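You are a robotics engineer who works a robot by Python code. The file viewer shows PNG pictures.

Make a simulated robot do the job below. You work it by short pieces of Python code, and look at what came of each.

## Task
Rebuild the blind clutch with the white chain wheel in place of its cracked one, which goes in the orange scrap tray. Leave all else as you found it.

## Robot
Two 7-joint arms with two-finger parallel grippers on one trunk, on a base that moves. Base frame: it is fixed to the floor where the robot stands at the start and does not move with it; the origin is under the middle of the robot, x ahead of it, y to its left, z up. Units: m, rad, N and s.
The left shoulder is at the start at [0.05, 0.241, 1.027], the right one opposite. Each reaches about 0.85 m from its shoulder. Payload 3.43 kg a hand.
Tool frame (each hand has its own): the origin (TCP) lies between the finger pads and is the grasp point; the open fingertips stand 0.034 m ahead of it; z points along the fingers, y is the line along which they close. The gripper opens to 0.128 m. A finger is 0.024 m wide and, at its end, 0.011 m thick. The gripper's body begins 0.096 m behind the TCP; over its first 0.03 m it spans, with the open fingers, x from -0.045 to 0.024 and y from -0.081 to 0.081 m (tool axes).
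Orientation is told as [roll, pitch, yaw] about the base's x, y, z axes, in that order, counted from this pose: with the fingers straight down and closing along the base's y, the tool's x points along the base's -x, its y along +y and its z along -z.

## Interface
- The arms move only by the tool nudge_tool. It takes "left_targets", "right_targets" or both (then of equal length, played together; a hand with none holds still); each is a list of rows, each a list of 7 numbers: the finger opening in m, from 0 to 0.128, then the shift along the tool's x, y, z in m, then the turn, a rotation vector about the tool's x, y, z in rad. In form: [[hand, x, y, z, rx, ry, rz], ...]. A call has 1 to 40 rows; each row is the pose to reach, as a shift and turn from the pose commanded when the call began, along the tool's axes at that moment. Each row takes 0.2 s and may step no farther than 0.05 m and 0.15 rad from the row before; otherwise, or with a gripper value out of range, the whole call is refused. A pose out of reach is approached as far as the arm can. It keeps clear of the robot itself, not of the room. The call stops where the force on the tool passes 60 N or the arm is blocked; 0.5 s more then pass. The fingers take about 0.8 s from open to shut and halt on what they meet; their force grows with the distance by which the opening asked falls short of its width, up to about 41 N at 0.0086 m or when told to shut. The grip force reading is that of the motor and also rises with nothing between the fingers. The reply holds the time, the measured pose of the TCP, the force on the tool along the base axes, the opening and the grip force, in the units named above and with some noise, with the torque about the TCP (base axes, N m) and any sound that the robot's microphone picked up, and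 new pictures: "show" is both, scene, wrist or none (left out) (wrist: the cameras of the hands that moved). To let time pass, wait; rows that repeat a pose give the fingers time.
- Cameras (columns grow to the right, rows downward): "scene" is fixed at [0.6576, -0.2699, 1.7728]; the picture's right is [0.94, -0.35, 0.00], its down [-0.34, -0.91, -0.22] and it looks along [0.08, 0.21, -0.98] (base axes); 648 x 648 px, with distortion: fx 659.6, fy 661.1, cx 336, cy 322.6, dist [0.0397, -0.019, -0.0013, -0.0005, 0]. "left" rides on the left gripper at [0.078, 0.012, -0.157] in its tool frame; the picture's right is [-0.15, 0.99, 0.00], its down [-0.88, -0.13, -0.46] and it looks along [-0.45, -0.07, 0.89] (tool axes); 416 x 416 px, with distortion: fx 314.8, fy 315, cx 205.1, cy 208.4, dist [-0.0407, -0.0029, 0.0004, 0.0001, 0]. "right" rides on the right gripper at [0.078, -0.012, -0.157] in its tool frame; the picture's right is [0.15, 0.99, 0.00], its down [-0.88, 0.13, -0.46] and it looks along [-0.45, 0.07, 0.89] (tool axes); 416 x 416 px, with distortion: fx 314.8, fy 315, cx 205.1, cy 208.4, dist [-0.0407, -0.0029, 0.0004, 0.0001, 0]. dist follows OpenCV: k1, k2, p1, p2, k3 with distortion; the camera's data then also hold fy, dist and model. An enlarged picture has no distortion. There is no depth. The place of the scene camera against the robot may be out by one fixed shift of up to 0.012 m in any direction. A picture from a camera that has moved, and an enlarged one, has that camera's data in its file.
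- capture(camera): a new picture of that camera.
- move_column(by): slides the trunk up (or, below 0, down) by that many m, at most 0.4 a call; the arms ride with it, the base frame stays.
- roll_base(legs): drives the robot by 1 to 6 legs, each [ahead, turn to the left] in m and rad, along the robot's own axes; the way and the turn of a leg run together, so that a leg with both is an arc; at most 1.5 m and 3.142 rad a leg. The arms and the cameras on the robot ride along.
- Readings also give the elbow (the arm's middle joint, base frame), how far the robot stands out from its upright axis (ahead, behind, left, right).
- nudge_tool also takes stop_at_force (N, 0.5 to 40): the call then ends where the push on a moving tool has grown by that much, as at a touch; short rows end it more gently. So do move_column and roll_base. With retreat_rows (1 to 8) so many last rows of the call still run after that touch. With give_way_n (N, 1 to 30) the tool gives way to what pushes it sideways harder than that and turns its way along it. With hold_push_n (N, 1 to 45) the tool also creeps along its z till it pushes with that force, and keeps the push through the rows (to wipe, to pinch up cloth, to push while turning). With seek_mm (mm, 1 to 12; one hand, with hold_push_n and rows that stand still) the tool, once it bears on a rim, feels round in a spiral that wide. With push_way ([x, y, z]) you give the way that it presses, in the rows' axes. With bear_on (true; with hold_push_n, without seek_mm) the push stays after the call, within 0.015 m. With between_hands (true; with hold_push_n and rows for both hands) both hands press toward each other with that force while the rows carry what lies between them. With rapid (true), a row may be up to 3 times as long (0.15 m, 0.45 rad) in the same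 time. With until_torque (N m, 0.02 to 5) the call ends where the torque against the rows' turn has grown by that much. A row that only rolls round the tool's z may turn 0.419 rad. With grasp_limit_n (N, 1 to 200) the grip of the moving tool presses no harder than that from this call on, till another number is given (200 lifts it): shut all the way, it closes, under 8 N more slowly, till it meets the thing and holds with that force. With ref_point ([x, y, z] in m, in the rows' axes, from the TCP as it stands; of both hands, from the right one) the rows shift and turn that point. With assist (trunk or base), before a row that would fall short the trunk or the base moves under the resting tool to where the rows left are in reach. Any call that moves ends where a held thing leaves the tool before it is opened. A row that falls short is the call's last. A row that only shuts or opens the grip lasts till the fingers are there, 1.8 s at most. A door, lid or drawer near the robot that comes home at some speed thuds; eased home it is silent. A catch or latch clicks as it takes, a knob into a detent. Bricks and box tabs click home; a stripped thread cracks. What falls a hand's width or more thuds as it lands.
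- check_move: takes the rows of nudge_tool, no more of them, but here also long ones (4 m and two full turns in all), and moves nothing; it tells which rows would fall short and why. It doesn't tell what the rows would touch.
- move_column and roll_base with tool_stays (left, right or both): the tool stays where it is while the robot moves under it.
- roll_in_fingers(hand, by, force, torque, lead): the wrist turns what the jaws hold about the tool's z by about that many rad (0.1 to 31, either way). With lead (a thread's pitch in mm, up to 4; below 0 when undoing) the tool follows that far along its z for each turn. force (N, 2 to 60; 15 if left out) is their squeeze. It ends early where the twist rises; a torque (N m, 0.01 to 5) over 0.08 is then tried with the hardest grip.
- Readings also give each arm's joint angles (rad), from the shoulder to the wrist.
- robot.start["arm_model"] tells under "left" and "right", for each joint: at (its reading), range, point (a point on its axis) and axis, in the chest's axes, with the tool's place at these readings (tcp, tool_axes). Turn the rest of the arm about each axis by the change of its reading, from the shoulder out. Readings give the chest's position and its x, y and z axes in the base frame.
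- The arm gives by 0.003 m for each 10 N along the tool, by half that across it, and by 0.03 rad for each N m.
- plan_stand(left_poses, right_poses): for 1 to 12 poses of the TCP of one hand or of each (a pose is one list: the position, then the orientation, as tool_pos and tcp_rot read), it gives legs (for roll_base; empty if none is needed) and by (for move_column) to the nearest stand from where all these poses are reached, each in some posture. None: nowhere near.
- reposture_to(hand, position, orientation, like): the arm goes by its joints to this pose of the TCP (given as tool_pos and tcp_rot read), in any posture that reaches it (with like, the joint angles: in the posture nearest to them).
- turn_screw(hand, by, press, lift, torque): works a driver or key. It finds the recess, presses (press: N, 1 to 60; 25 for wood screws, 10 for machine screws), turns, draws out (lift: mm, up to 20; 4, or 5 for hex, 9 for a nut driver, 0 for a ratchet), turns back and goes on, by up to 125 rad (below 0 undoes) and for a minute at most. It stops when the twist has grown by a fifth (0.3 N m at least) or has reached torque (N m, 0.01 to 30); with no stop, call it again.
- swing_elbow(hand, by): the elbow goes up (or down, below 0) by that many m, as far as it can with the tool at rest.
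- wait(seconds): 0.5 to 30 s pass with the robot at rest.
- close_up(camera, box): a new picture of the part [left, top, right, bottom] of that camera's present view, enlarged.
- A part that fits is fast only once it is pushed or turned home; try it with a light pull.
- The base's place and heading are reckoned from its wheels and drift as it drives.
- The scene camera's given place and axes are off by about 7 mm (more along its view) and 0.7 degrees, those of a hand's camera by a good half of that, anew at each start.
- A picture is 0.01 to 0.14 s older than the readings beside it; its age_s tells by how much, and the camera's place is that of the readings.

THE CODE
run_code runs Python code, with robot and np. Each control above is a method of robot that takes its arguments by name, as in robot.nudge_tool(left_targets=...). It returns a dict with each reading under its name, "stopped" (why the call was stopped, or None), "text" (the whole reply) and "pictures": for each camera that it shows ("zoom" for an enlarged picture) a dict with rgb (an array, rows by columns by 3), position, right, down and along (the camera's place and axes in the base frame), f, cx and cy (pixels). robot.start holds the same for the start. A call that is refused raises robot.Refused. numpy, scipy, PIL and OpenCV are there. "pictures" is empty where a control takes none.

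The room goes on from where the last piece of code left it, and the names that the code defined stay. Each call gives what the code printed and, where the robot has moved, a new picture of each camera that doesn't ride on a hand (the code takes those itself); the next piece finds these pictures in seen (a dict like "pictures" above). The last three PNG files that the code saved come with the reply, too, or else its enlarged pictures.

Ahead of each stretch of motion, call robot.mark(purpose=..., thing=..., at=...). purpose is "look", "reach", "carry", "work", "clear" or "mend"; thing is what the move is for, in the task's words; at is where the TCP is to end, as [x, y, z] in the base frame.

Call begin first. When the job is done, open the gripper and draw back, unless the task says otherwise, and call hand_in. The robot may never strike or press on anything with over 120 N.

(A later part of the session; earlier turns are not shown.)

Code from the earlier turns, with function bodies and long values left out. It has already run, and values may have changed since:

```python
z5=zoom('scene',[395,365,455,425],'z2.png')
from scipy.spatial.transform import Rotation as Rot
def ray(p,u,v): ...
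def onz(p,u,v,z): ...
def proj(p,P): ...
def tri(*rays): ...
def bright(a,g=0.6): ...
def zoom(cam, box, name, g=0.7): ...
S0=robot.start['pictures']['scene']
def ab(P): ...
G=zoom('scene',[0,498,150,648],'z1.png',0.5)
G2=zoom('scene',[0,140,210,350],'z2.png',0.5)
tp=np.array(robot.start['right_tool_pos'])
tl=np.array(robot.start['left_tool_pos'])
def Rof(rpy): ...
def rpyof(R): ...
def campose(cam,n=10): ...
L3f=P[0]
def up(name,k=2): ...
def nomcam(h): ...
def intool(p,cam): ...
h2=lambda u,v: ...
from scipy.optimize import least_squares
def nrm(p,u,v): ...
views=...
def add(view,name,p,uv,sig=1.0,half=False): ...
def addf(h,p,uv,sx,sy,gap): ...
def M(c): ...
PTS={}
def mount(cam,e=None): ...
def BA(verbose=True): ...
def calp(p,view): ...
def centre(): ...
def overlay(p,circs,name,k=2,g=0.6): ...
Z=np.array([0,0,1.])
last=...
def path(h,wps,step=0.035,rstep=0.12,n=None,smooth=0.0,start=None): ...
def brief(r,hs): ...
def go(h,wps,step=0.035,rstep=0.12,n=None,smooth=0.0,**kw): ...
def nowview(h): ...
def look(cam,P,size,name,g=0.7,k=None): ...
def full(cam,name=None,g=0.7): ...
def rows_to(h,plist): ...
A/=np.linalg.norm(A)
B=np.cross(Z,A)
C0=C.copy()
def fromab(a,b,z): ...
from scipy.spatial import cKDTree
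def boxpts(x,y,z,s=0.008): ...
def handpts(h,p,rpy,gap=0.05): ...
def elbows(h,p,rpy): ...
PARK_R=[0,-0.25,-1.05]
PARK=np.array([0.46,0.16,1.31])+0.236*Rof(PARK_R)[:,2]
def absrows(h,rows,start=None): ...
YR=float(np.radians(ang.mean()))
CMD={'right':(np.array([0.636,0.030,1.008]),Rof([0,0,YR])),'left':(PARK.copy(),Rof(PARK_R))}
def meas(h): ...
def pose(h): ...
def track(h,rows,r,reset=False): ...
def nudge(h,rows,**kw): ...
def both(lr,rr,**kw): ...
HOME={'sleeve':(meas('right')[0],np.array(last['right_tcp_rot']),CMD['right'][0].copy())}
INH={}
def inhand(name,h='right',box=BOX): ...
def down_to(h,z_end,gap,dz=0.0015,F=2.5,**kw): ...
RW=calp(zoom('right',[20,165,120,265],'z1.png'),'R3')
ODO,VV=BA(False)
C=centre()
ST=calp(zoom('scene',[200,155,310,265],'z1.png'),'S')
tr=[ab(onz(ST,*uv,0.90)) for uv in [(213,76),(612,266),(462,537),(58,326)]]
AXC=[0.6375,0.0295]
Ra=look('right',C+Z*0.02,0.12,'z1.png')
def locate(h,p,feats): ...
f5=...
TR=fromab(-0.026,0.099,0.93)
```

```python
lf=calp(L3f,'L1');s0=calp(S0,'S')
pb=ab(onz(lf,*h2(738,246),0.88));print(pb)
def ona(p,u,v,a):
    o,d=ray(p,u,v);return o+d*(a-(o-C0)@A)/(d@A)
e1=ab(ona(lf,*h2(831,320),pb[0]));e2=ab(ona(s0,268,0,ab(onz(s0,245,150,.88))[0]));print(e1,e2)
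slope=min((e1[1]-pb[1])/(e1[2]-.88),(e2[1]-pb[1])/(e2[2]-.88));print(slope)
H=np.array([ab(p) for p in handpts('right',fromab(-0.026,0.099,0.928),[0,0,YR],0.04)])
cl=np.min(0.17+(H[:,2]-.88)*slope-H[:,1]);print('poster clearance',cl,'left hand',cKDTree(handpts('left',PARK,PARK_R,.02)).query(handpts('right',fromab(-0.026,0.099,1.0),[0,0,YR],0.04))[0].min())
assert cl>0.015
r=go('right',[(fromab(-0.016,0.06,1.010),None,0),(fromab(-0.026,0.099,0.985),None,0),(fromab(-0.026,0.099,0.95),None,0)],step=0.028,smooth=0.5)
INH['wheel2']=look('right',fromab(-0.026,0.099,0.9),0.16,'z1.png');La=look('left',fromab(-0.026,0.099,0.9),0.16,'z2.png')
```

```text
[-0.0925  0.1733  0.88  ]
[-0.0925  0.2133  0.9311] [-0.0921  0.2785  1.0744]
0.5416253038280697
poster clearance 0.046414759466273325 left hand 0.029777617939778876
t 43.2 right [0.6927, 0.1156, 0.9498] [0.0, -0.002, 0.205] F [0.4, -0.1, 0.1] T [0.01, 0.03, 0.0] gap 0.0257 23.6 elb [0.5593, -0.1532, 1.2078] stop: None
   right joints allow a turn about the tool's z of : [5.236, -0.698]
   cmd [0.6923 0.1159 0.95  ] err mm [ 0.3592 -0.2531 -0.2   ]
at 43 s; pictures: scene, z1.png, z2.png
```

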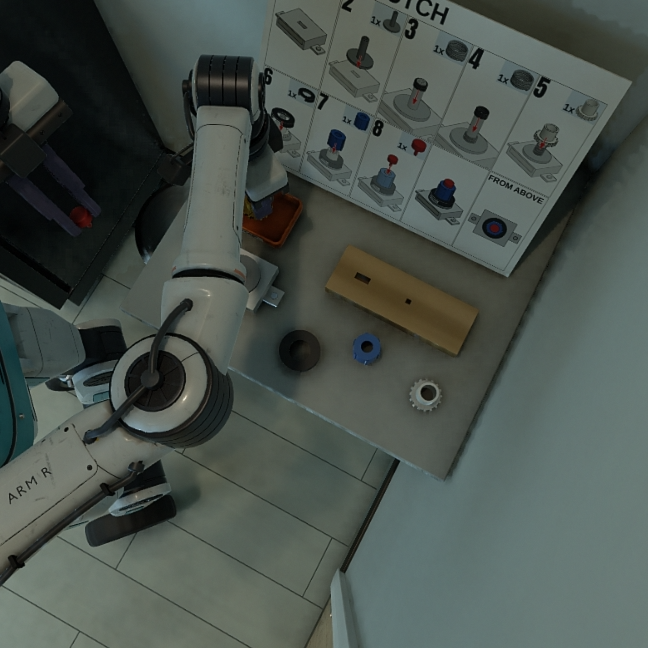

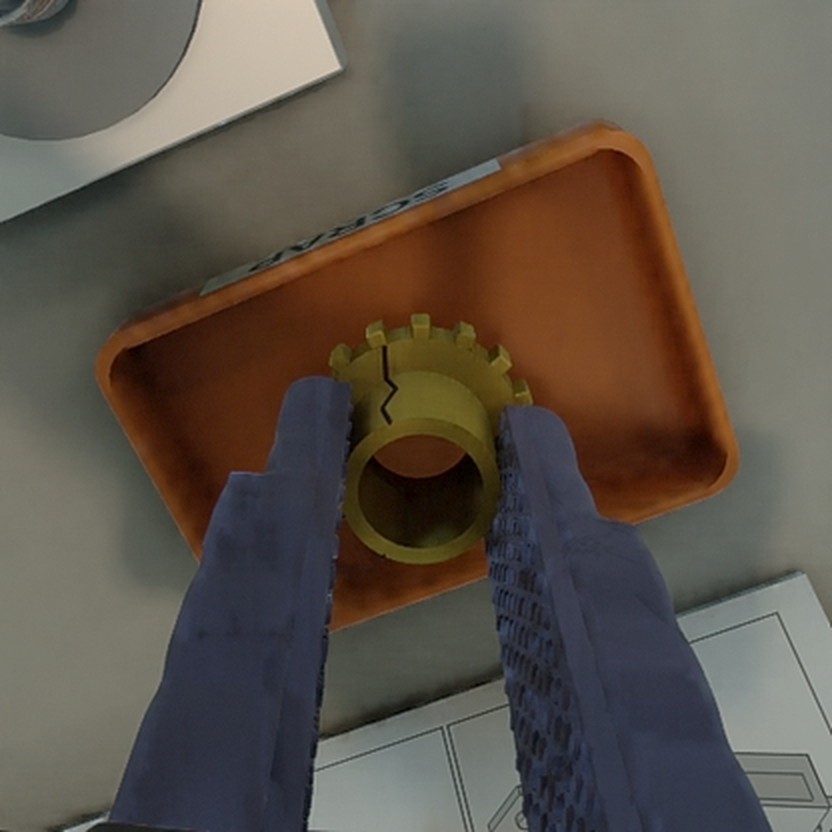

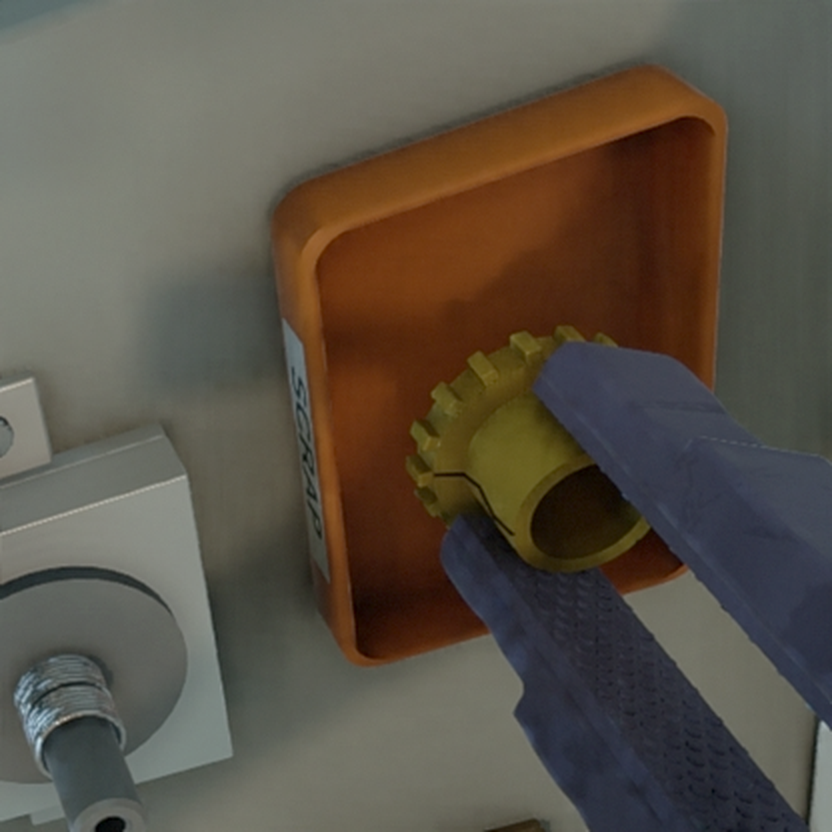

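```python
p=CMD['right'][0]
r=nudge('right',rows_to('right',[([p[0],p[1],z],None,0) for z in [0.945,0.940,0.936,0.9335]+list(np.arange(0.932,0.922,-0.0015))]),stop_at_force=2.5)
La=look('left',fromab(-0.026,0.099,0.9),0.16,'z2.png')
assert r['stopped'] and last['right_tool_pos'][2]<0.934
robot.mark(purpose='clear',thing='cracked chain wheel',at=[float(p[0]),float(p[1]),0.97])
r=nudge('right',[[0.038,0,0,0,0,0,0]])
add('R3','wtop',RW,(302,533),2,half=True);add('S','wtop',z5,(362.5,298),2)
ODO,VV=BA(False);C=centre();print(C,PTS['stud'],PTS['wtop'],ab(PTS['wtop']))
WT=PTS['wtop']
overlay(calp(RW,'R3'),[(WT,.0135),(WT,.0105),(WT-Z*0.023,.0135),(WT-Z*0.023,.0197)],'z1.png')
g=calp(G,'S');g2=calp(G2,'S')
for hh in [0.12,0.14,0.16]:
    print(hh,onz(g,546,597,tp[2]+hh)-tp,onz(g,507,457,tp[2]+hh)-tp,onz(g2,233,305,tl[2]+hh)-tl)
for tilt in [0,0.08,0.12,0.16]:
    rpy=[0,-tilt,-0.836];P=WT-Z*0.008-0.026*Rof(rpy)[:,2]
    H=np.array([ab(x) for x in handpts('right',P,rpy,0.042)])
    T=cKDTree(handpts('left',PARK,PARK_R,.02))
    print(tilt,'wall',(0.37-H[:,0].max()).round(3),'elbow',max(ab(x)[0] for x in elbows('right',P,rpy)[1]).round(3),elbows('right',P,rpy)[0].round(3),
      [round(min(T.query(handpts('right',np.array([.6368,.0295,z])-0.026*Rof([0,-tilt,y])[:,2],[0,-tilt,y],0.04))[0].min() for z in [0.928,0.99]),3) for y in [-0.3,-0.1,0.1,0.21,0.4,0.6]])
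```

```text
t 45.4 right [0.6927, 0.116, 0.9305] [0.0, -0.002, 0.205] F [0.0, -0.1, 0.4] T [-0.01, -0.01, -0.01] gap 0.0257 23.7 elb [0.5563, -0.1503, 1.1976] stop: stopped in row 9 (right hand): the force on the tool changed by as much as was asked; the commanded pose now lies on the row's line, as far along as the tool got
   right joints allow a turn about the tool's z of : [5.236, -0.698]
   stopped in row 9 (right hand) : the force on the tool changed by as much as was asked; the commanded pose now lies on the row's line, as far along as the tool got
   cmd [0.6923 0.1159 0.9305] err mm [ 0.3592  0.1469 -0.    ]
t 46.2 right [0.6927, 0.116, 0.9304] [0.0, -0.002, 0.205] F [-0.7, 0.0, 0.1] T [0.02, -0.03, 0.0] gap 0.038 0.1 elb [0.5563, -0.1503, 1.1976] stop: None
   left_mean force : [0.03, 0.07, 0.05]
   right_mean force : [0.09, 0.3, 0.07]
   right joints allow a turn about the tool's z of : [5.236, -0.698]
   cmd [0.6923 0.1159 0.9305] err mm [ 0.3592  0.1469 -0.1   ]
[0.6369 0.0295 0.9015] [0.6366 0.0297 0.9526] [ 0.8177 -0.2077  0.9104] [ 0.2982 -0.0248  0.9104]
0.12 [ 0.052  -0.0104  0.12  ] [0.0519 0.0176 0.12  ] [ 0.0515 -0.0216  0.12  ]
0.14 [ 0.0588 -0.0082  0.14  ] [0.0587 0.0189 0.14  ] [ 0.0566 -0.0312  0.14  ]
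0.16 [ 0.0656 -0.0061  0.16  ] [0.0655 0.0201 0.16  ] [ 0.0616 -0.0408  0.16  ]
0 wall 0.012 elbow 0.224 0.559 [np.float64(0.023), np.float64(0.038), np.float64(0.043), np.float64(0.04), np.float64(0.041), np.float64(0.043)]
0.08 wall 0.023 elbow 0.226 0.546 [np.float64(0.011), np.float64(0.027), np.float64(0.035), np.float64(0.036), np.float64(0.04), np.float64(0.043)]
0.12 wall 0.029 elbow 0.227 0.54 [np.float64(0.005), np.float64(0.022), np.float64(0.033), np.float64(0.034), np.float64(0.039), np.float64(0.043)]
0.16 wall 0.034 elbow 0.228 0.534 [np.float64(0.008), np.float64(0.019), np.float64(0.028), np.float64(0.033), np.float64(0.039), np.float64(0.043)]
at 46 s; pictures: scene, z2.png, z1.png
```

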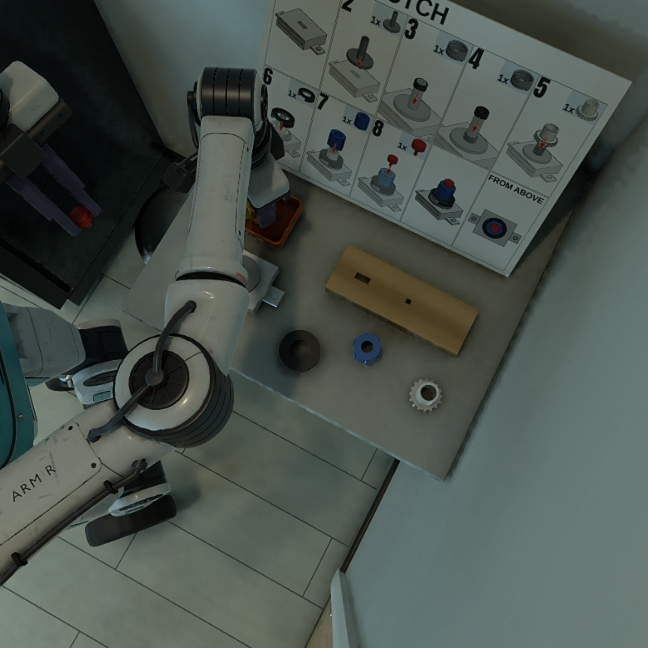

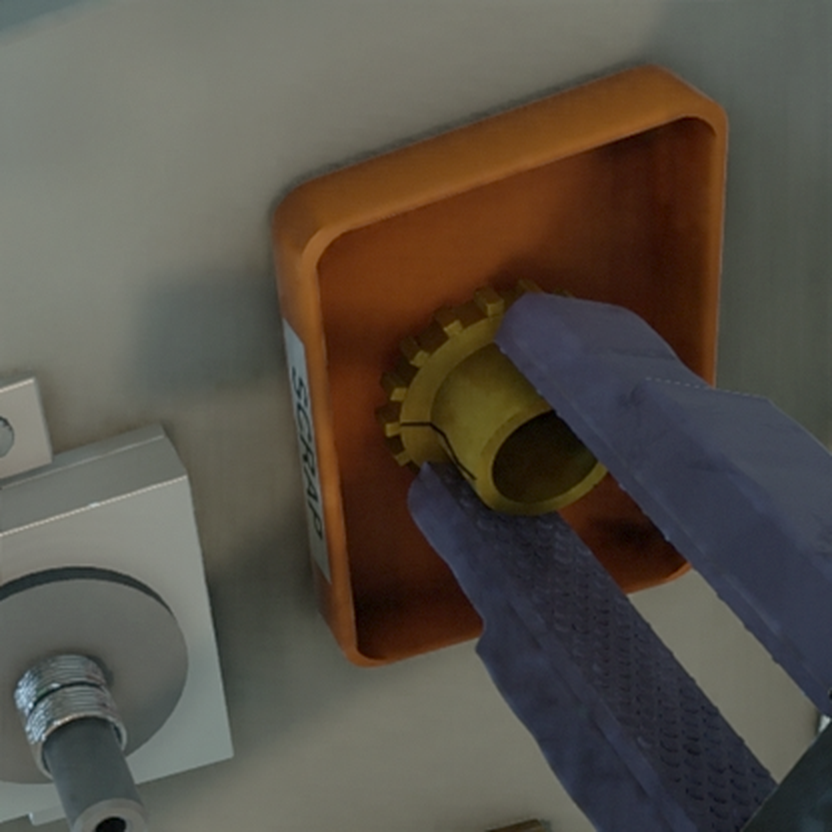

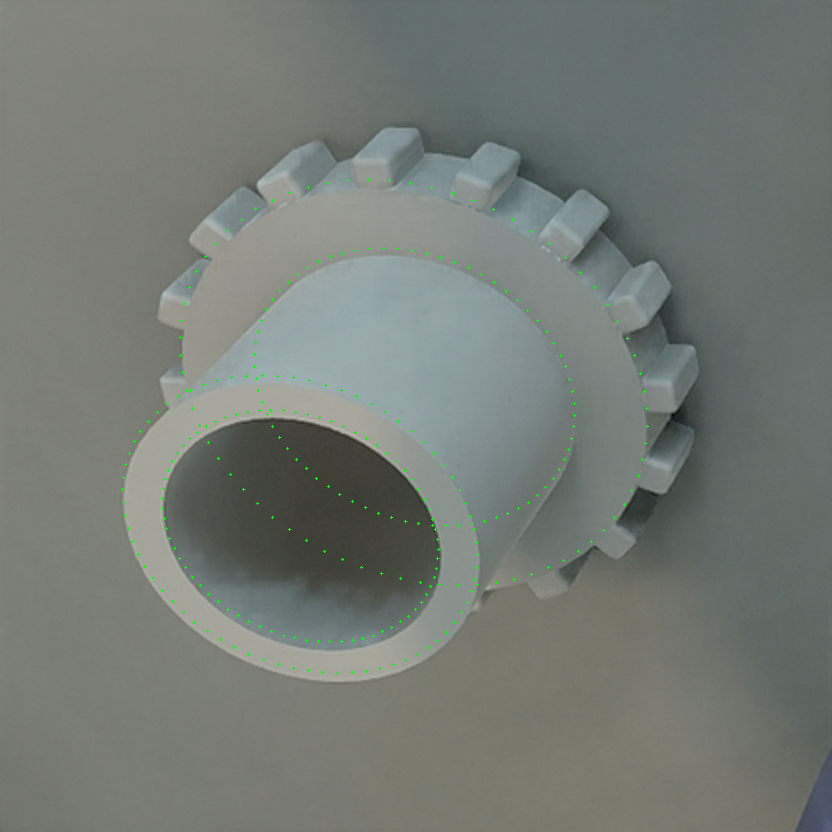

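```python
TILT=0.12;RW_RPY=[0,-TILT,-0.836]
PW=WT+np.array([0.0004,0,0])-Z*0.0095-0.026*Rof(RW_RPY)[:,2];print(PW,ab(PW))
p=CMD['right'][0]
rows=path('right',[([p[0],p[1],0.978],None,0.038),(fromab(0.245,-0.006,0.98),RW_RPY,0.042),([PW[0],PW[1],0.972],None,0.042),([PW[0],PW[1],0.953],None,0.042)],step=0.033,smooth=0.5)
def audit(h,rows):
    o='left' if h=='right' else 'right'
    T=cKDTree(handpts(o,CMD[o][0],rpyof(CMD[o][1]),.03));out=[]
    for q,e,gg in absrows(h,rows):
        Hh=handpts(h,q,e,max(gg,0.03));a=(Hh-C0)@A;b=(Hh-C0)@B
        out.append([T.query(Hh)[0].min(),0.37-a.max(),np.min(0.17+(Hh[:,2]-.88)*0.5-b)])
    print('min clearance other hand, wall, board',np.min(out,0));return np.min(out,0)
cl=audit('right',rows);print(robot.check_move(right_targets=rows)['text'])
assert cl.min()>0.022
robot.mark(purpose='reach',thing='white chain wheel',at=[float(x) for x in PW])
r=nudge('right',rows)
Ra=look('right',WT,0.11,'z1.png');overlay(Ra,[(WT,.0135),(WT,.0105),(WT-Z*0.023,.0197)],'z1.png')
BARE=look('left',C+Z*0.025,0.085,'z2.png')
```

```text
[ 0.816  -0.2054  0.9267] [ 0.2953 -0.0246  0.9267]
min clearance other hand, wall, board [0.0356 0.0283 0.0556]
every row is in reach
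t 49.5 right [0.815, -0.2061, 0.9525] [0.001, -0.118, -0.835] F [0.8, -0.2, 0.3] T [0.01, 0.0, 0.0] gap 0.0412 0.0 elb [0.5515, -0.3541, 1.2194] stop: None
   right joints allow a turn about the tool's z of : [4.538, -1.222]
   cmd [ 0.816  -0.2054  0.953 ] err mm [-1.0235 -0.6747 -0.5   ]
at 49 s; pictures: scene, z1.png, z2.png
```

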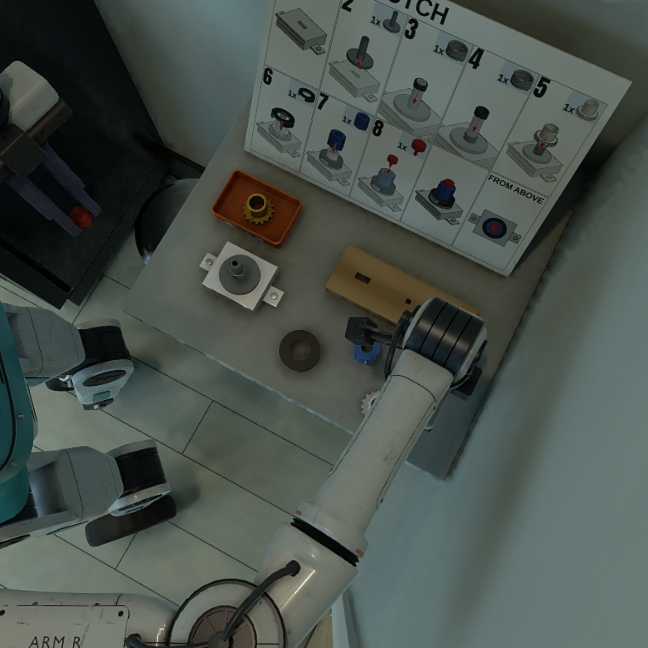

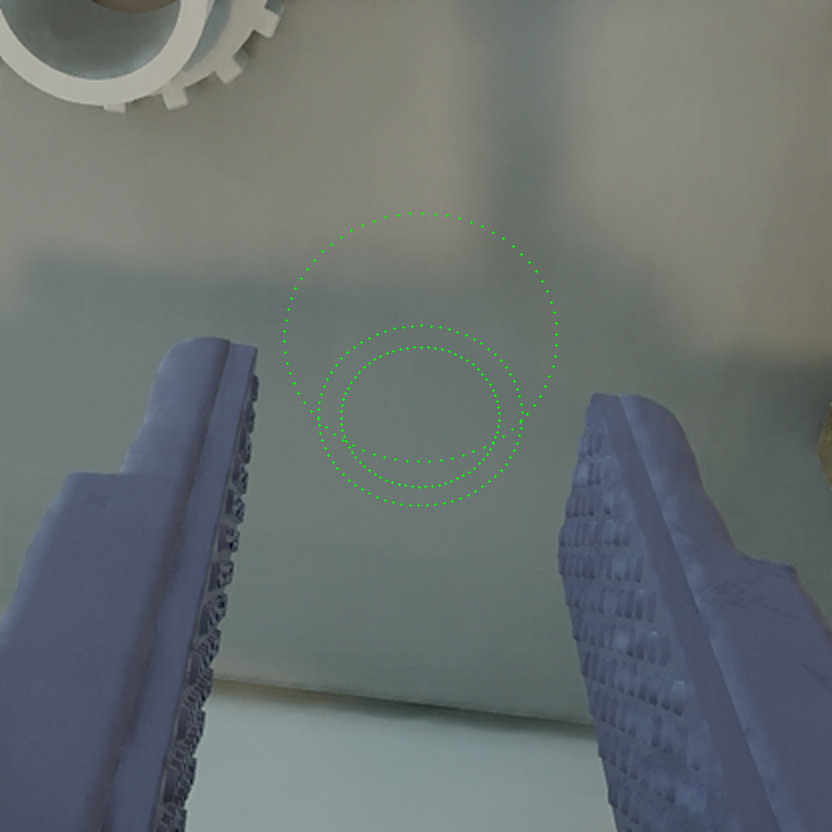

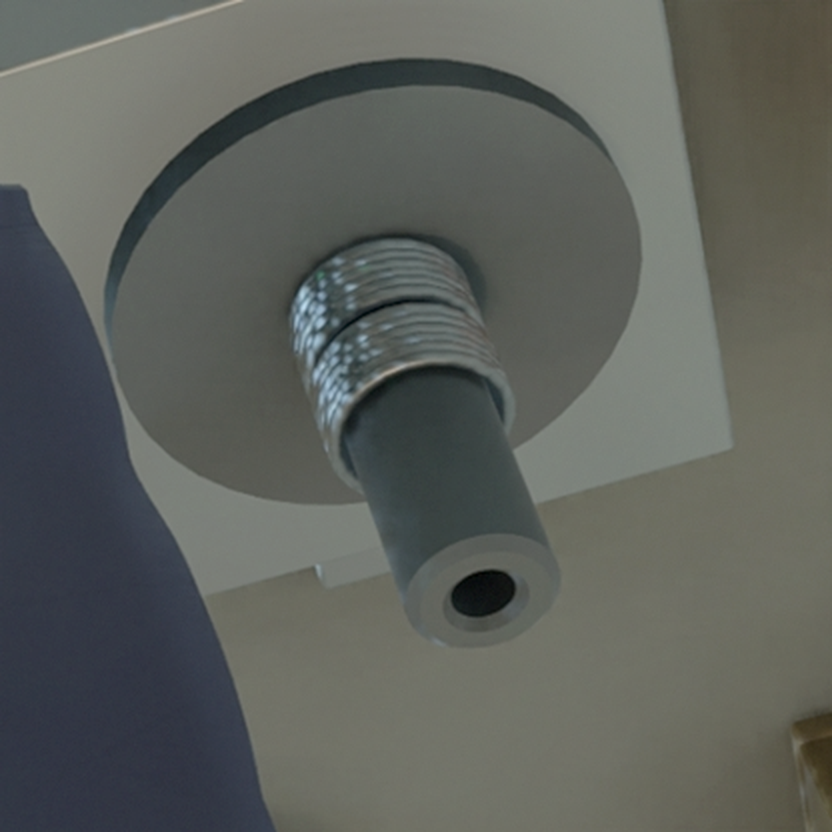

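```python
print(r['text'])
views['R6']=nowview('right')
Rf=full('right')
g0=onz(Ra,*h2(100,-5),0.9104);print(g0,ab(g0))
Rb=look('right',g0-Z*0.01,0.075,'z1.png');Sb=look('scene',g0,0.26,'z2.png')
```

```text
t: 49.5
left_tool_pos: [0.4888, 0.1102, 1.0818]
left_tcp_rot: [0.001, -0.249, -1.045]
left_wrist_force: [0.2, -0.4, -0.3]
left_ft_torque: [-0.04, 0.03, 0.02]
left_finger_gap: 0.0202
left_finger_force: 40.3
left_joint angles: [1.772, 0.805, -1.22, 2.445, 1.895, -1.573, 0.648]
left_elbow: [0.482, 0.4509, 1.246]
right_tool_pos: [0.815, -0.2061, 0.9525]
right_tcp_rot: [0.001, -0.118, -0.835]
right_wrist_force: [0.8, -0.2, 0.3]
right_ft_torque: [0.01, 0.0, 0.0]
right_finger_gap: 0.0412
right_finger_force: 0.0
right_joint angles: [1.689, 0.436, -1.815, 1.121, -1.508, 1.435, -1.628]
right_elbow: [0.5515, -0.3541, 1.2194]
right joints allow a turn about the tool's z of: [4.538, -1.222]
trunk travel left (down, up): [-0.361, 0.04]
robot x, y, heading: [0.2112, 0.0011, 0.008]
stands out: [0.661, 0.28, 0.518, 0.424]
chest position: [0.2098, 0.0012, 1.1904]
chest axes: [[1.0, 0.0028, 0.0001], [-0.0028, 1.0, -0.0001], [-0.0001, 0.0001, 1.0]]
[ 0.7523 -0.2016  0.9104] [ 0.2497 -0.0693  0.9104]
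at 49 s; pictures: right.png, z1.png, z2.png
```

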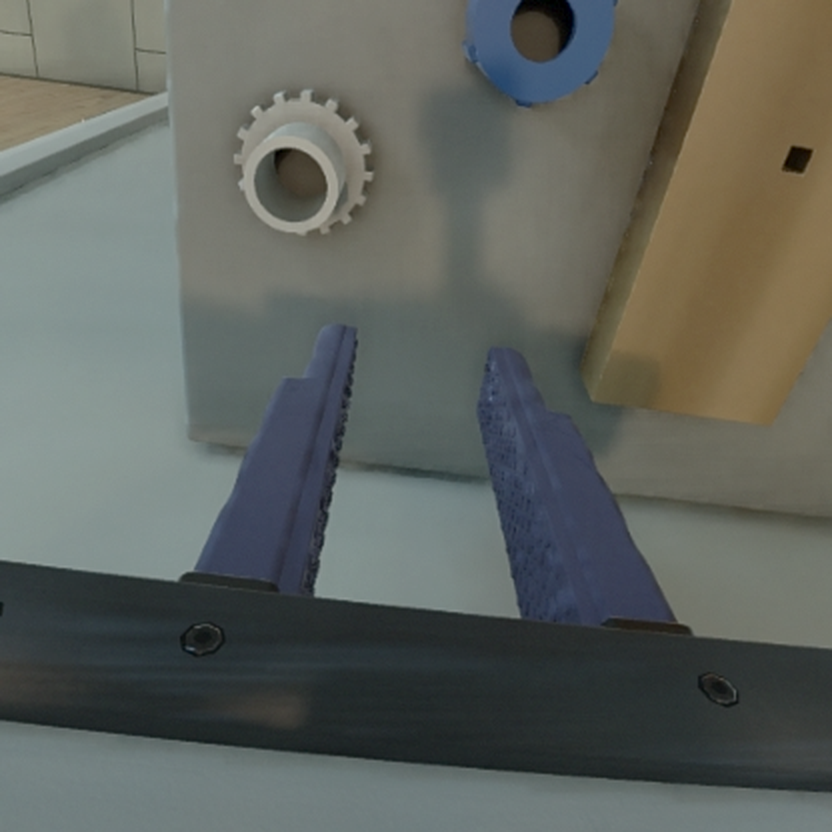

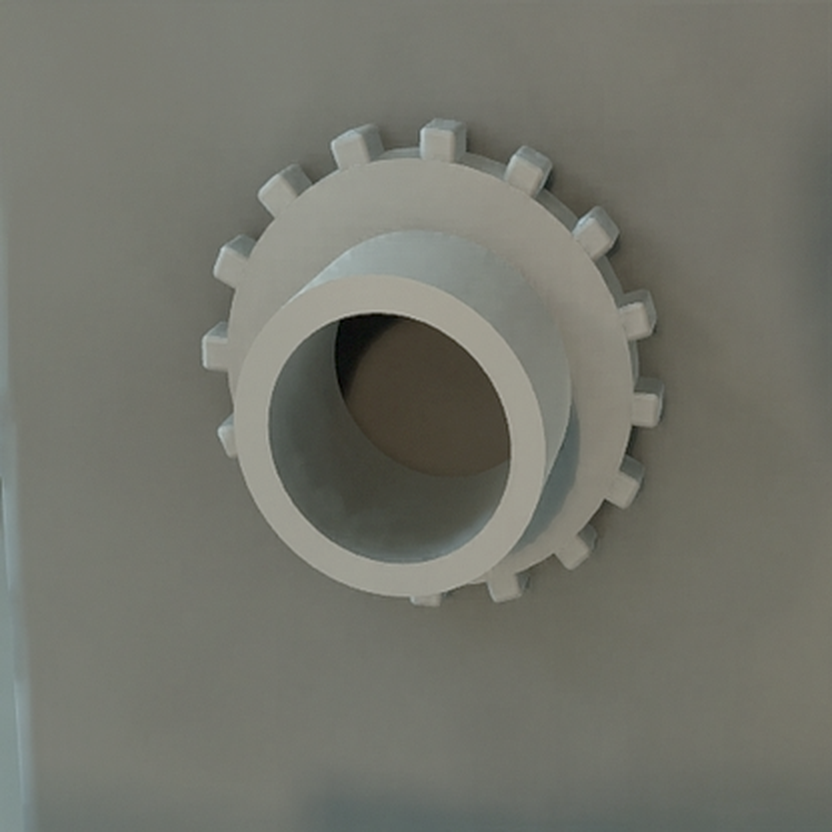

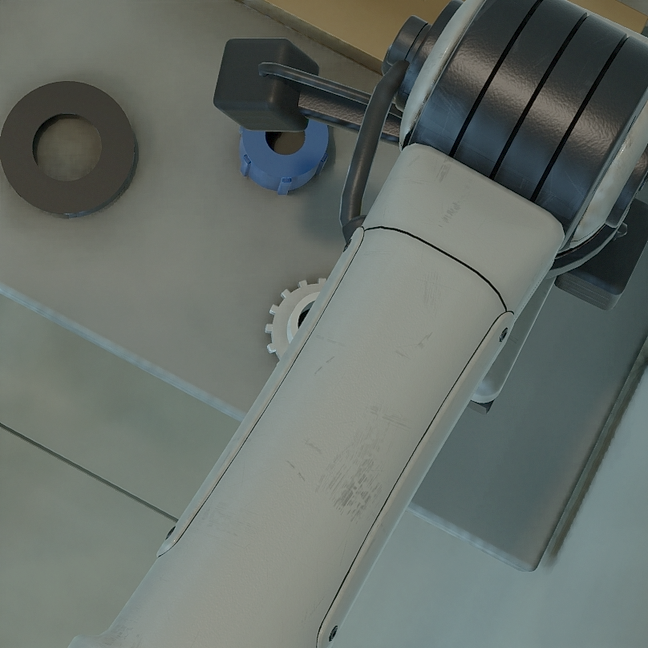

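```python
def circ_on(p,uvs,z,half=True):
    P=np.array([onz(p,*(h2(*uv) if half else uv),z)[:2] for uv in uvs])
    s=np.linalg.lstsq(np.c_[2*P,np.ones(len(P))],(P**2).sum(1),rcond=None)[0];return np.array([s[0],s[1],z]),np.sqrt(s[2]+s[0]**2+s[1]**2)
WT,rad=circ_on(Rb,[(235,415),(372,274),(546,455),(405,597)],0.9104);print(WT,rad,ab(WT))
RW_RPY=[0,0,-0.75]
rows=path('right',[(0.5*(CMD['right'][0]+WT)*[1,1,0]+Z*0.963,None,0.042),([WT[0]+.0005,WT[1],0.957],RW_RPY,0.042)],step=0.028,smooth=0.5)
assert audit('right',rows).min()>0.02
robot.mark(purpose='reach',thing='white chain wheel',at=[float(WT[0]),float(WT[1]),0.927])
r=nudge('right',rows)
Ra=look('right',WT,0.09,'z1.png');overlay(Ra,[(WT,.0135),(WT,.0105),(WT-Z*0.023,.0197)],'z1.png')
```

```text
[ 0.7507 -0.2019  0.9104] 0.013635952104789236 [ 0.2489 -0.0706  0.9104]
min clearance other hand, wall, board [0.2654 0.036  0.1817]
t 50.6 right [0.7505, -0.2026, 0.9551] [0.004, -0.005, -0.749] F [-0.4, -0.6, 0.3] T [-0.01, -0.02, 0.02] gap 0.0412 0.0 elb [0.5279, -0.4003, 1.2209] stop: None
   right joints allow a turn about the tool's z of : [4.712, -1.396]
   cmd [ 0.7512 -0.2019  0.957 ] err mm [-0.7442 -0.7236 -1.9   ]
at 51 s; pictures: scene, z1.png
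```

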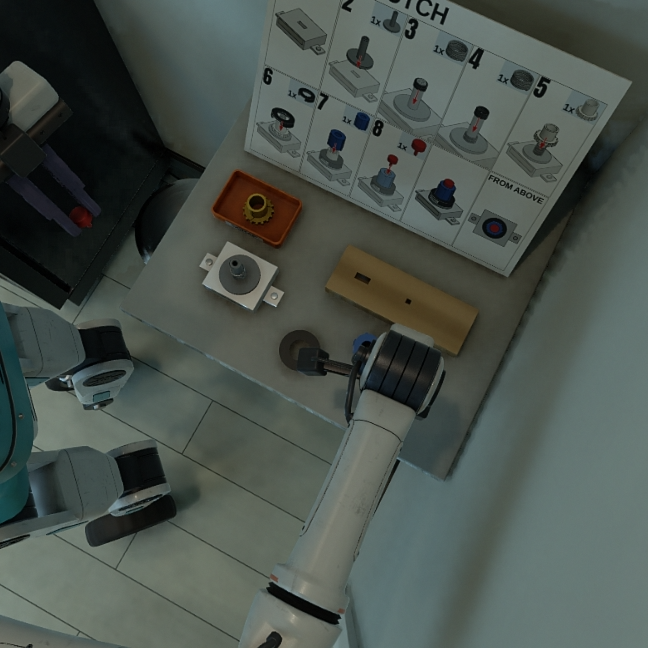

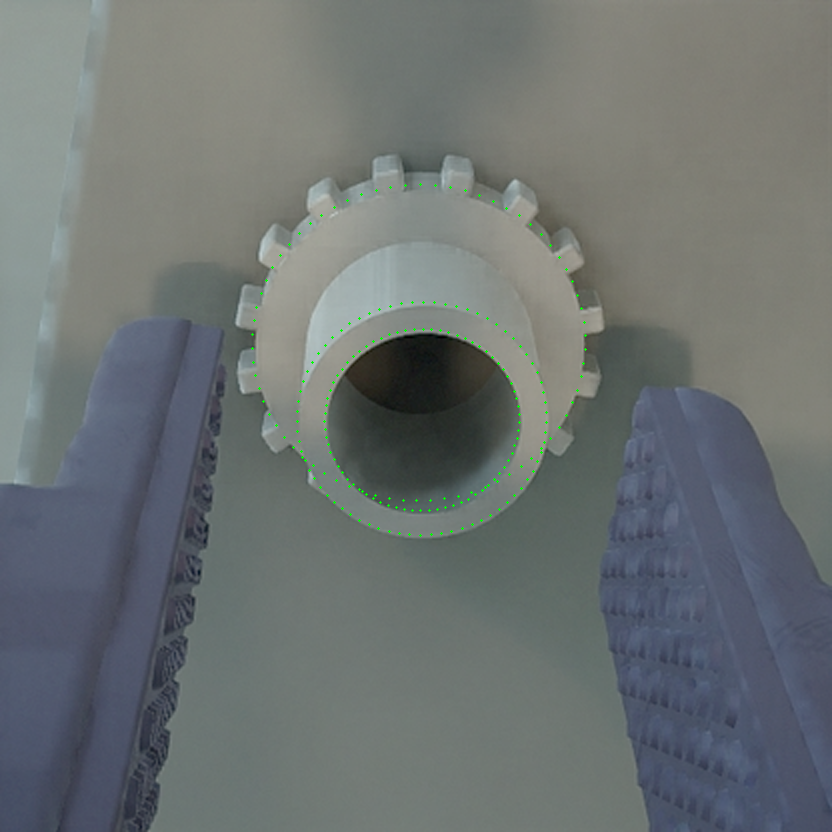

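```python
r=go('right',[([WT[0]+.001,WT[1],0.9272],None,0.040)],step=0.016)
r=nudge('right',[[0.0,0,0,0,0,0,0]])
INH['new0']=inhand('z1.png')
def toolcam(p,h='right'):
    o,Rm=mount(h);q=dict(p);q.update(position=o,right=Rm[:,0],down=Rm[:,1],along=Rm[:,2]);return q
print(circ_on(toolcam(INH['wheel0']),[(294,455),(416,346),(538,455),(416,568)],0.0172))
```

```text
t 51.9 right [0.7512, -0.2019, 0.9262] [0.002, -0.003, -0.749] F [0.3, -0.1, 0.5] T [-0.02, -0.01, -0.02] gap 0.0412 0.0 elb [0.5285, -0.4025, 1.2062] stop: None
   right joints allow a turn about the tool's z of : [4.538, -1.396]
   cmd [ 0.7517 -0.2019  0.9272] err mm [-0.5442 -0.0236 -1.    ]
t 53.2 right [0.7513, -0.202, 0.926] [0.001, 0.002, -0.747] F [0.9, 0.2, -0.5] T [0.01, 0.01, -0.01] gap 0.026 23.3 elb [0.5288, -0.3984, 1.2109] stop: None
   left_mean force : [-0.18, 0.16, -0.04]
   right_mean force : [-0.13, 0.04, 0.25]
   right joints allow a turn about the tool's z of : [4.538, -1.396]
   cmd [ 0.7517 -0.2019  0.9272] err mm [-0.4442 -0.1236 -1.2   ]
(array([0.0001, 0.0003, 0.0172]), np.float64(0.010602464376005876))
at 53 s; pictures: scene, z1.png
```

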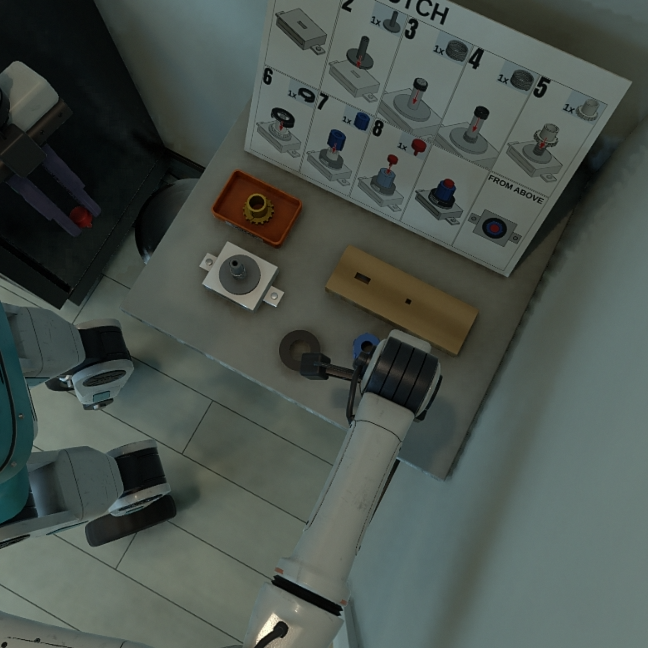

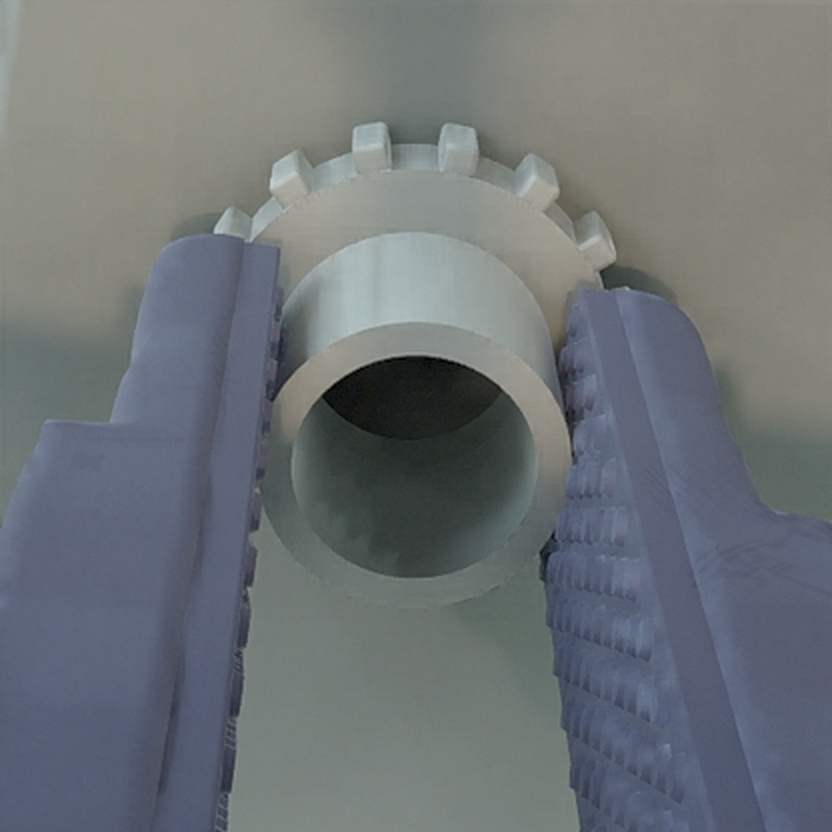

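```python
print(circ_on(toolcam(INH['new0']),[(292,465),(415,355),(538,465),(415,578)],0.016))
for hh in [0.022,0.024,0.026]: print(hh,circ_on(BARE,[(329,440),(352,392),(425,359),(490,370),(516,410),(345,480)],C[2]+hh))
rows=path('right',[([WT[0],WT[1],0.98],None,0),(fromab(0.07,-0.02,1.014),[0,0,YR],0),(AXC+[1.014],None,0),(AXC+[1.004],None,0)],step=0.03,smooth=0.5)
assert audit('right',rows).min()>0.02
robot.mark(purpose='carry',thing='white chain wheel',at=[0.6368,0.0296,0.9525])
r=nudge('right',rows)
Ra=look('right',C+Z*0.02,0.14,'z1.png');La=look('left',C+Z*0.035,0.1,'z2.png',0.6)
```

```text
(array([-0.0003,  0.0002,  0.016 ]), np.float64(0.010629645709884006))
0.022 (array([0.6394, 0.0271, 0.9235]), np.float64(0.009585164202336684))
0.024 (array([0.638 , 0.0283, 0.9255]), np.float64(0.009519625171680913))
0.026 (array([0.6367, 0.0296, 0.9275]), np.float64(0.009454086141049261))
min clearance other hand, wall, board [0.0446 0.0586 0.1849]
t 56.5 right [0.6372, 0.0282, 1.0033] [0.006, -0.004, 0.209] F [-0.3, 0.0, -0.3] T [0.0, 0.02, 0.01] gap 0.026 23.0 elb [0.566, -0.2665, 1.2472] stop: None
   right joints allow a turn about the tool's z of : [5.411, -1.047]
   cmd [0.6375 0.0295 1.004 ] err mm [-0.3 -1.3 -0.7]
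at 56 s; pictures: scene, z1.png, z2.png
```

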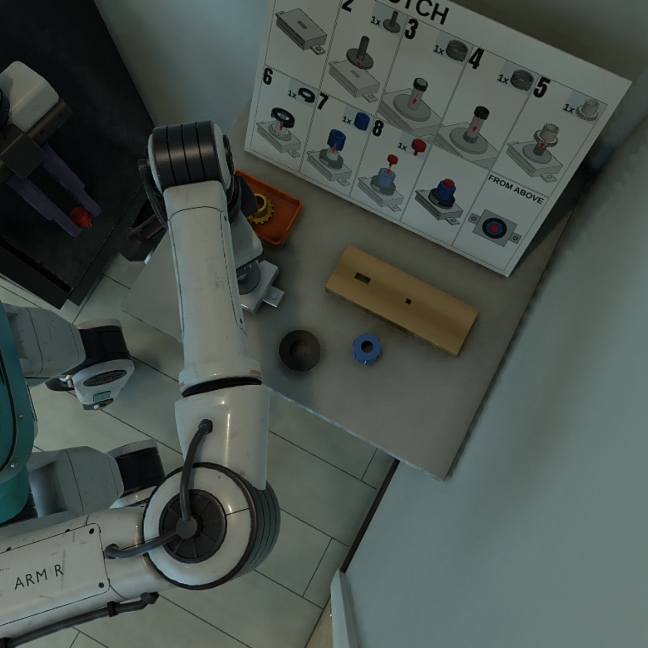

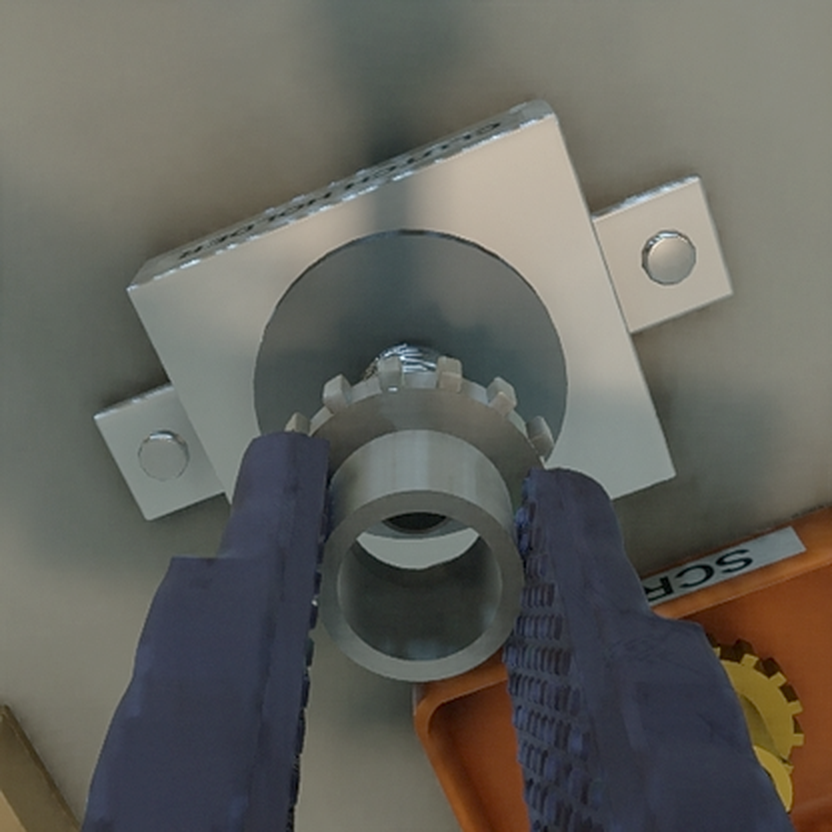

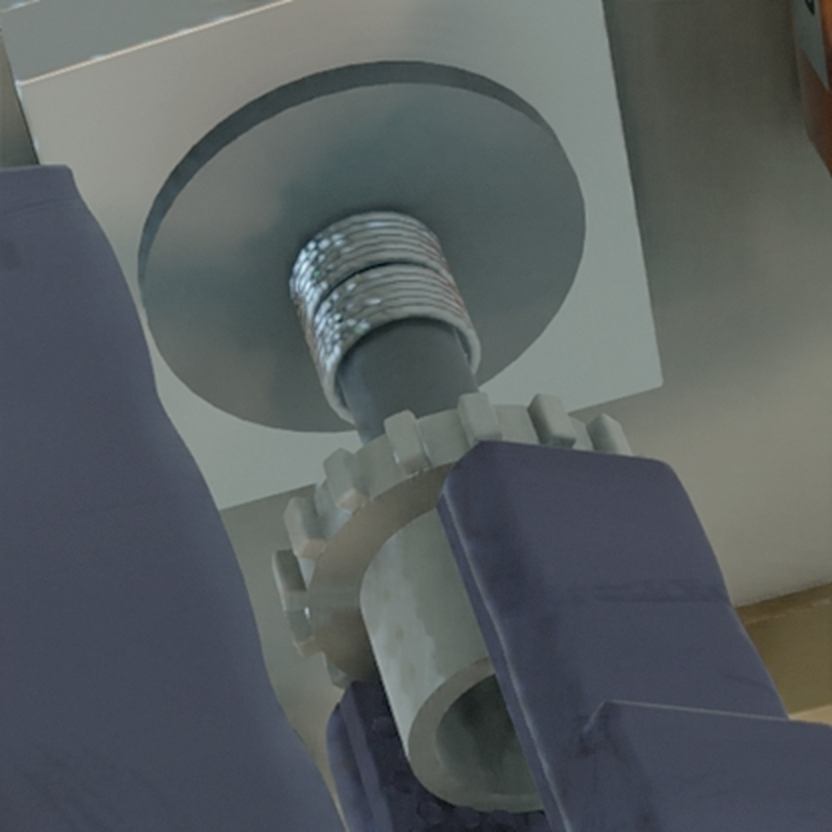

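```python
t,cam=locate('right',Ra,dict(FL=(555,112),FR=(126,291),BL=(676,475),boltL=(669,258),boltR=(163,456),earFL=(698,177),earBL=(734,293),earFR=(93,419),earBR=(147,521)))
off=t+meas('right')[1]@np.array([-0.0003,0.0002,0.046])-np.array([0.6367,0.0296,0]);print('bore bottom offset',off)
assert np.hypot(*off[:2])<0.0025
c=CMD['right'][0][:2]-0.6*off[:2]
r=nudge('right',rows_to('right',[([c[0],c[1],z],None,0) for z in [1.001,0.996,0.991,0.986,0.981,0.9775]]),stop_at_force=4)
Ra=look('right',C+Z*0.02,0.13,'z1.png');La=look('left',C+Z*0.03,0.09,'z2.png',0.6)
```

```text
seen tcp [0.6367 0.0295 1.0024] minus reading mm [-0.5074  1.3304 -0.8688] rot [0.0004 0.0004 0.0003] rms 0.37
bore bottom offset [0.0004 0.0005 0.9564]
t 58.0 right [0.6379, 0.0295, 0.9774] [0.004, -0.002, 0.209] F [0.3, 0.0, 0.2] T [0.01, 0.0, 0.03] gap 0.026 22.7 elb [0.5686, -0.2622, 1.2389] stop: None
   right joints allow a turn about the tool's z of : [5.411, -1.047]
   cmd [0.6373 0.0292 0.9775] err mm [ 0.6204  0.2978 -0.1   ]
at 58 s; pictures: scene, z1.png, z2.png
```

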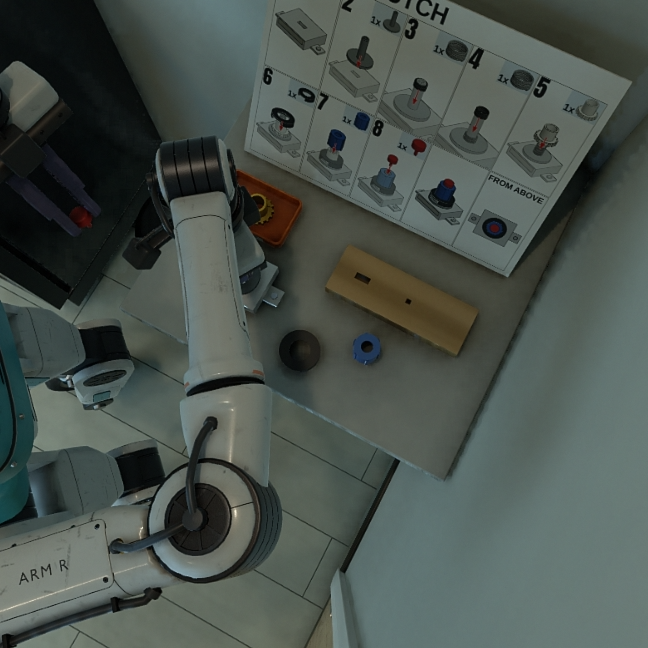

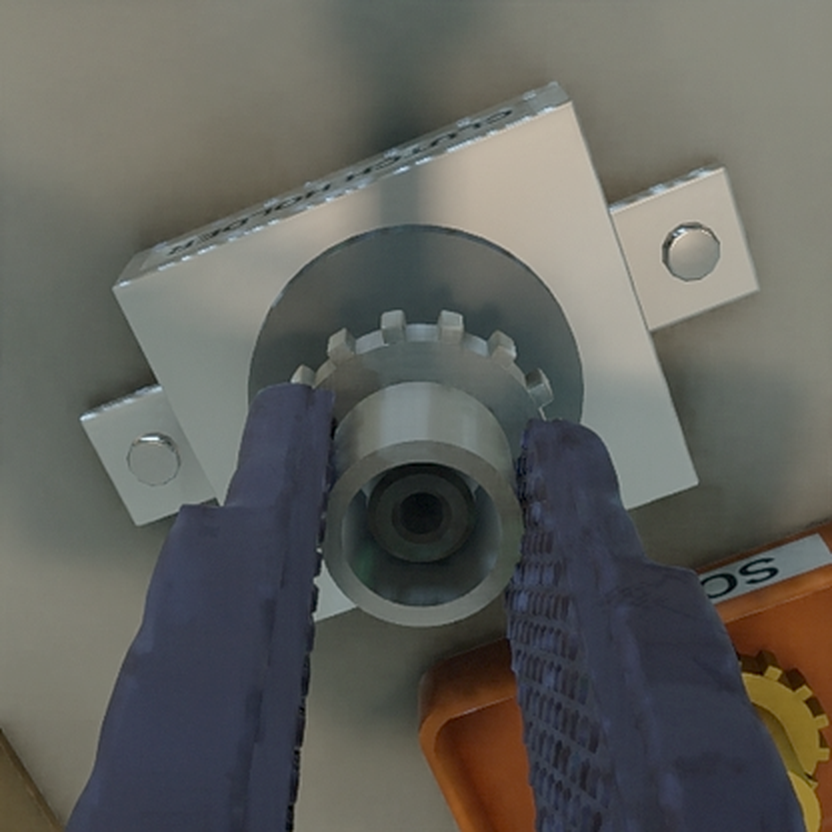

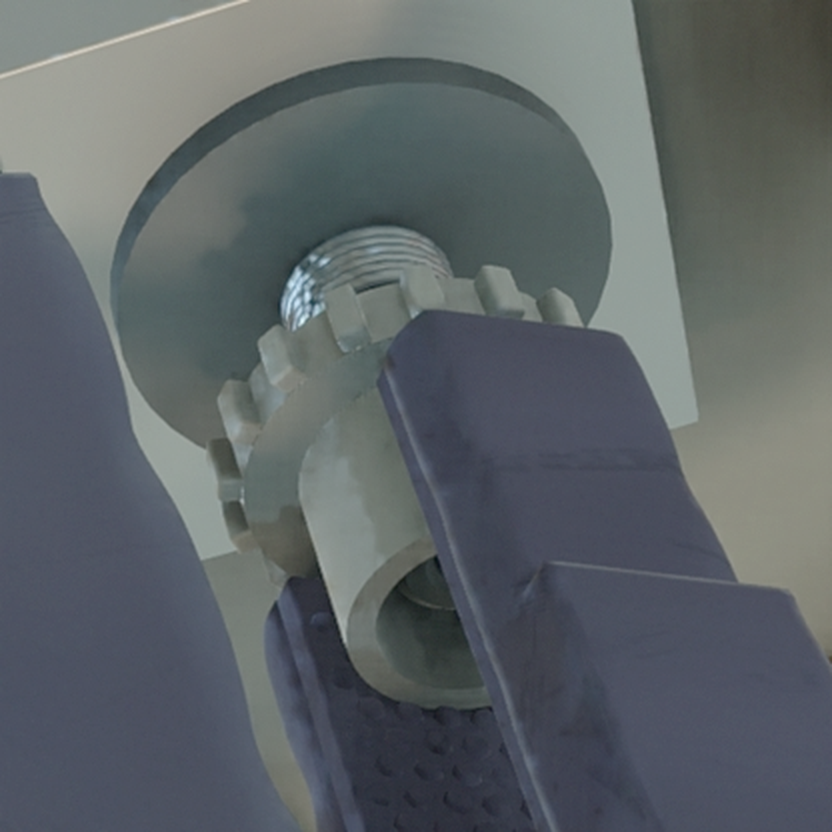

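```python
t,cam=locate('right',Ra,dict(FL=(571,99),FR=(111,290),BL=(698,485),boltL=(691,252),boltR=(153,459),earFL=(722,166),earBL=(760,290),earFR=(78,419),earBR=(136,527),stud=(421,513)))
off=t+meas('right')[1]@np.array([-0.0003,0.0002,0.046])-np.array([0.6367,0.0296,0]);print('bore bottom offset',off)
c=CMD['right'][0][:2]-0.8*off[:2]
r=nudge('right',rows_to('right',[([c[0],c[1],z],None,0) for z in [0.976,0.974,0.972,0.970,0.967,0.964,0.961,0.958,0.9555,0.9535,0.952,0.9505,0.949,0.9475,0.946]]),stop_at_force=5)
INH['new1']=inhand('z1.png');La=look('left',C+Z*0.025,0.085,'z2.png',0.6)
```

```text
seen tcp [0.6364 0.0295 0.9758] minus reading mm [-1.4797 -0.0498 -1.6219] rot [0.0007 0.0006 0.0012] rms 0.48
bore bottom offset [0.     0.0003 0.9298]
t 61.1 right [0.6359, 0.0295, 0.9528] [0.004, -0.002, 0.209] F [-0.6, -0.7, 0.7] T [-0.02, 0.0, 0.03] gap 0.026 23.3 elb [0.5729, -0.2665, 1.2234] stop: stopped in row 13 (right hand): the force on the tool changed by as much as was asked; the commanded pose now lies on the row's line, as far along as the tool got
   right joints allow a turn about the tool's z of : [5.236, -1.047]
   stopped in row 13 (right hand) : the force on the tool changed by as much as was asked; the commanded pose now lies on the row's line, as far along as the tool got
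   cmd [0.6373 0.029  0.9528] err mm [-1.3603  0.5436  0.0241]
at 61 s; pictures: scene, z1.png, z2.png
```

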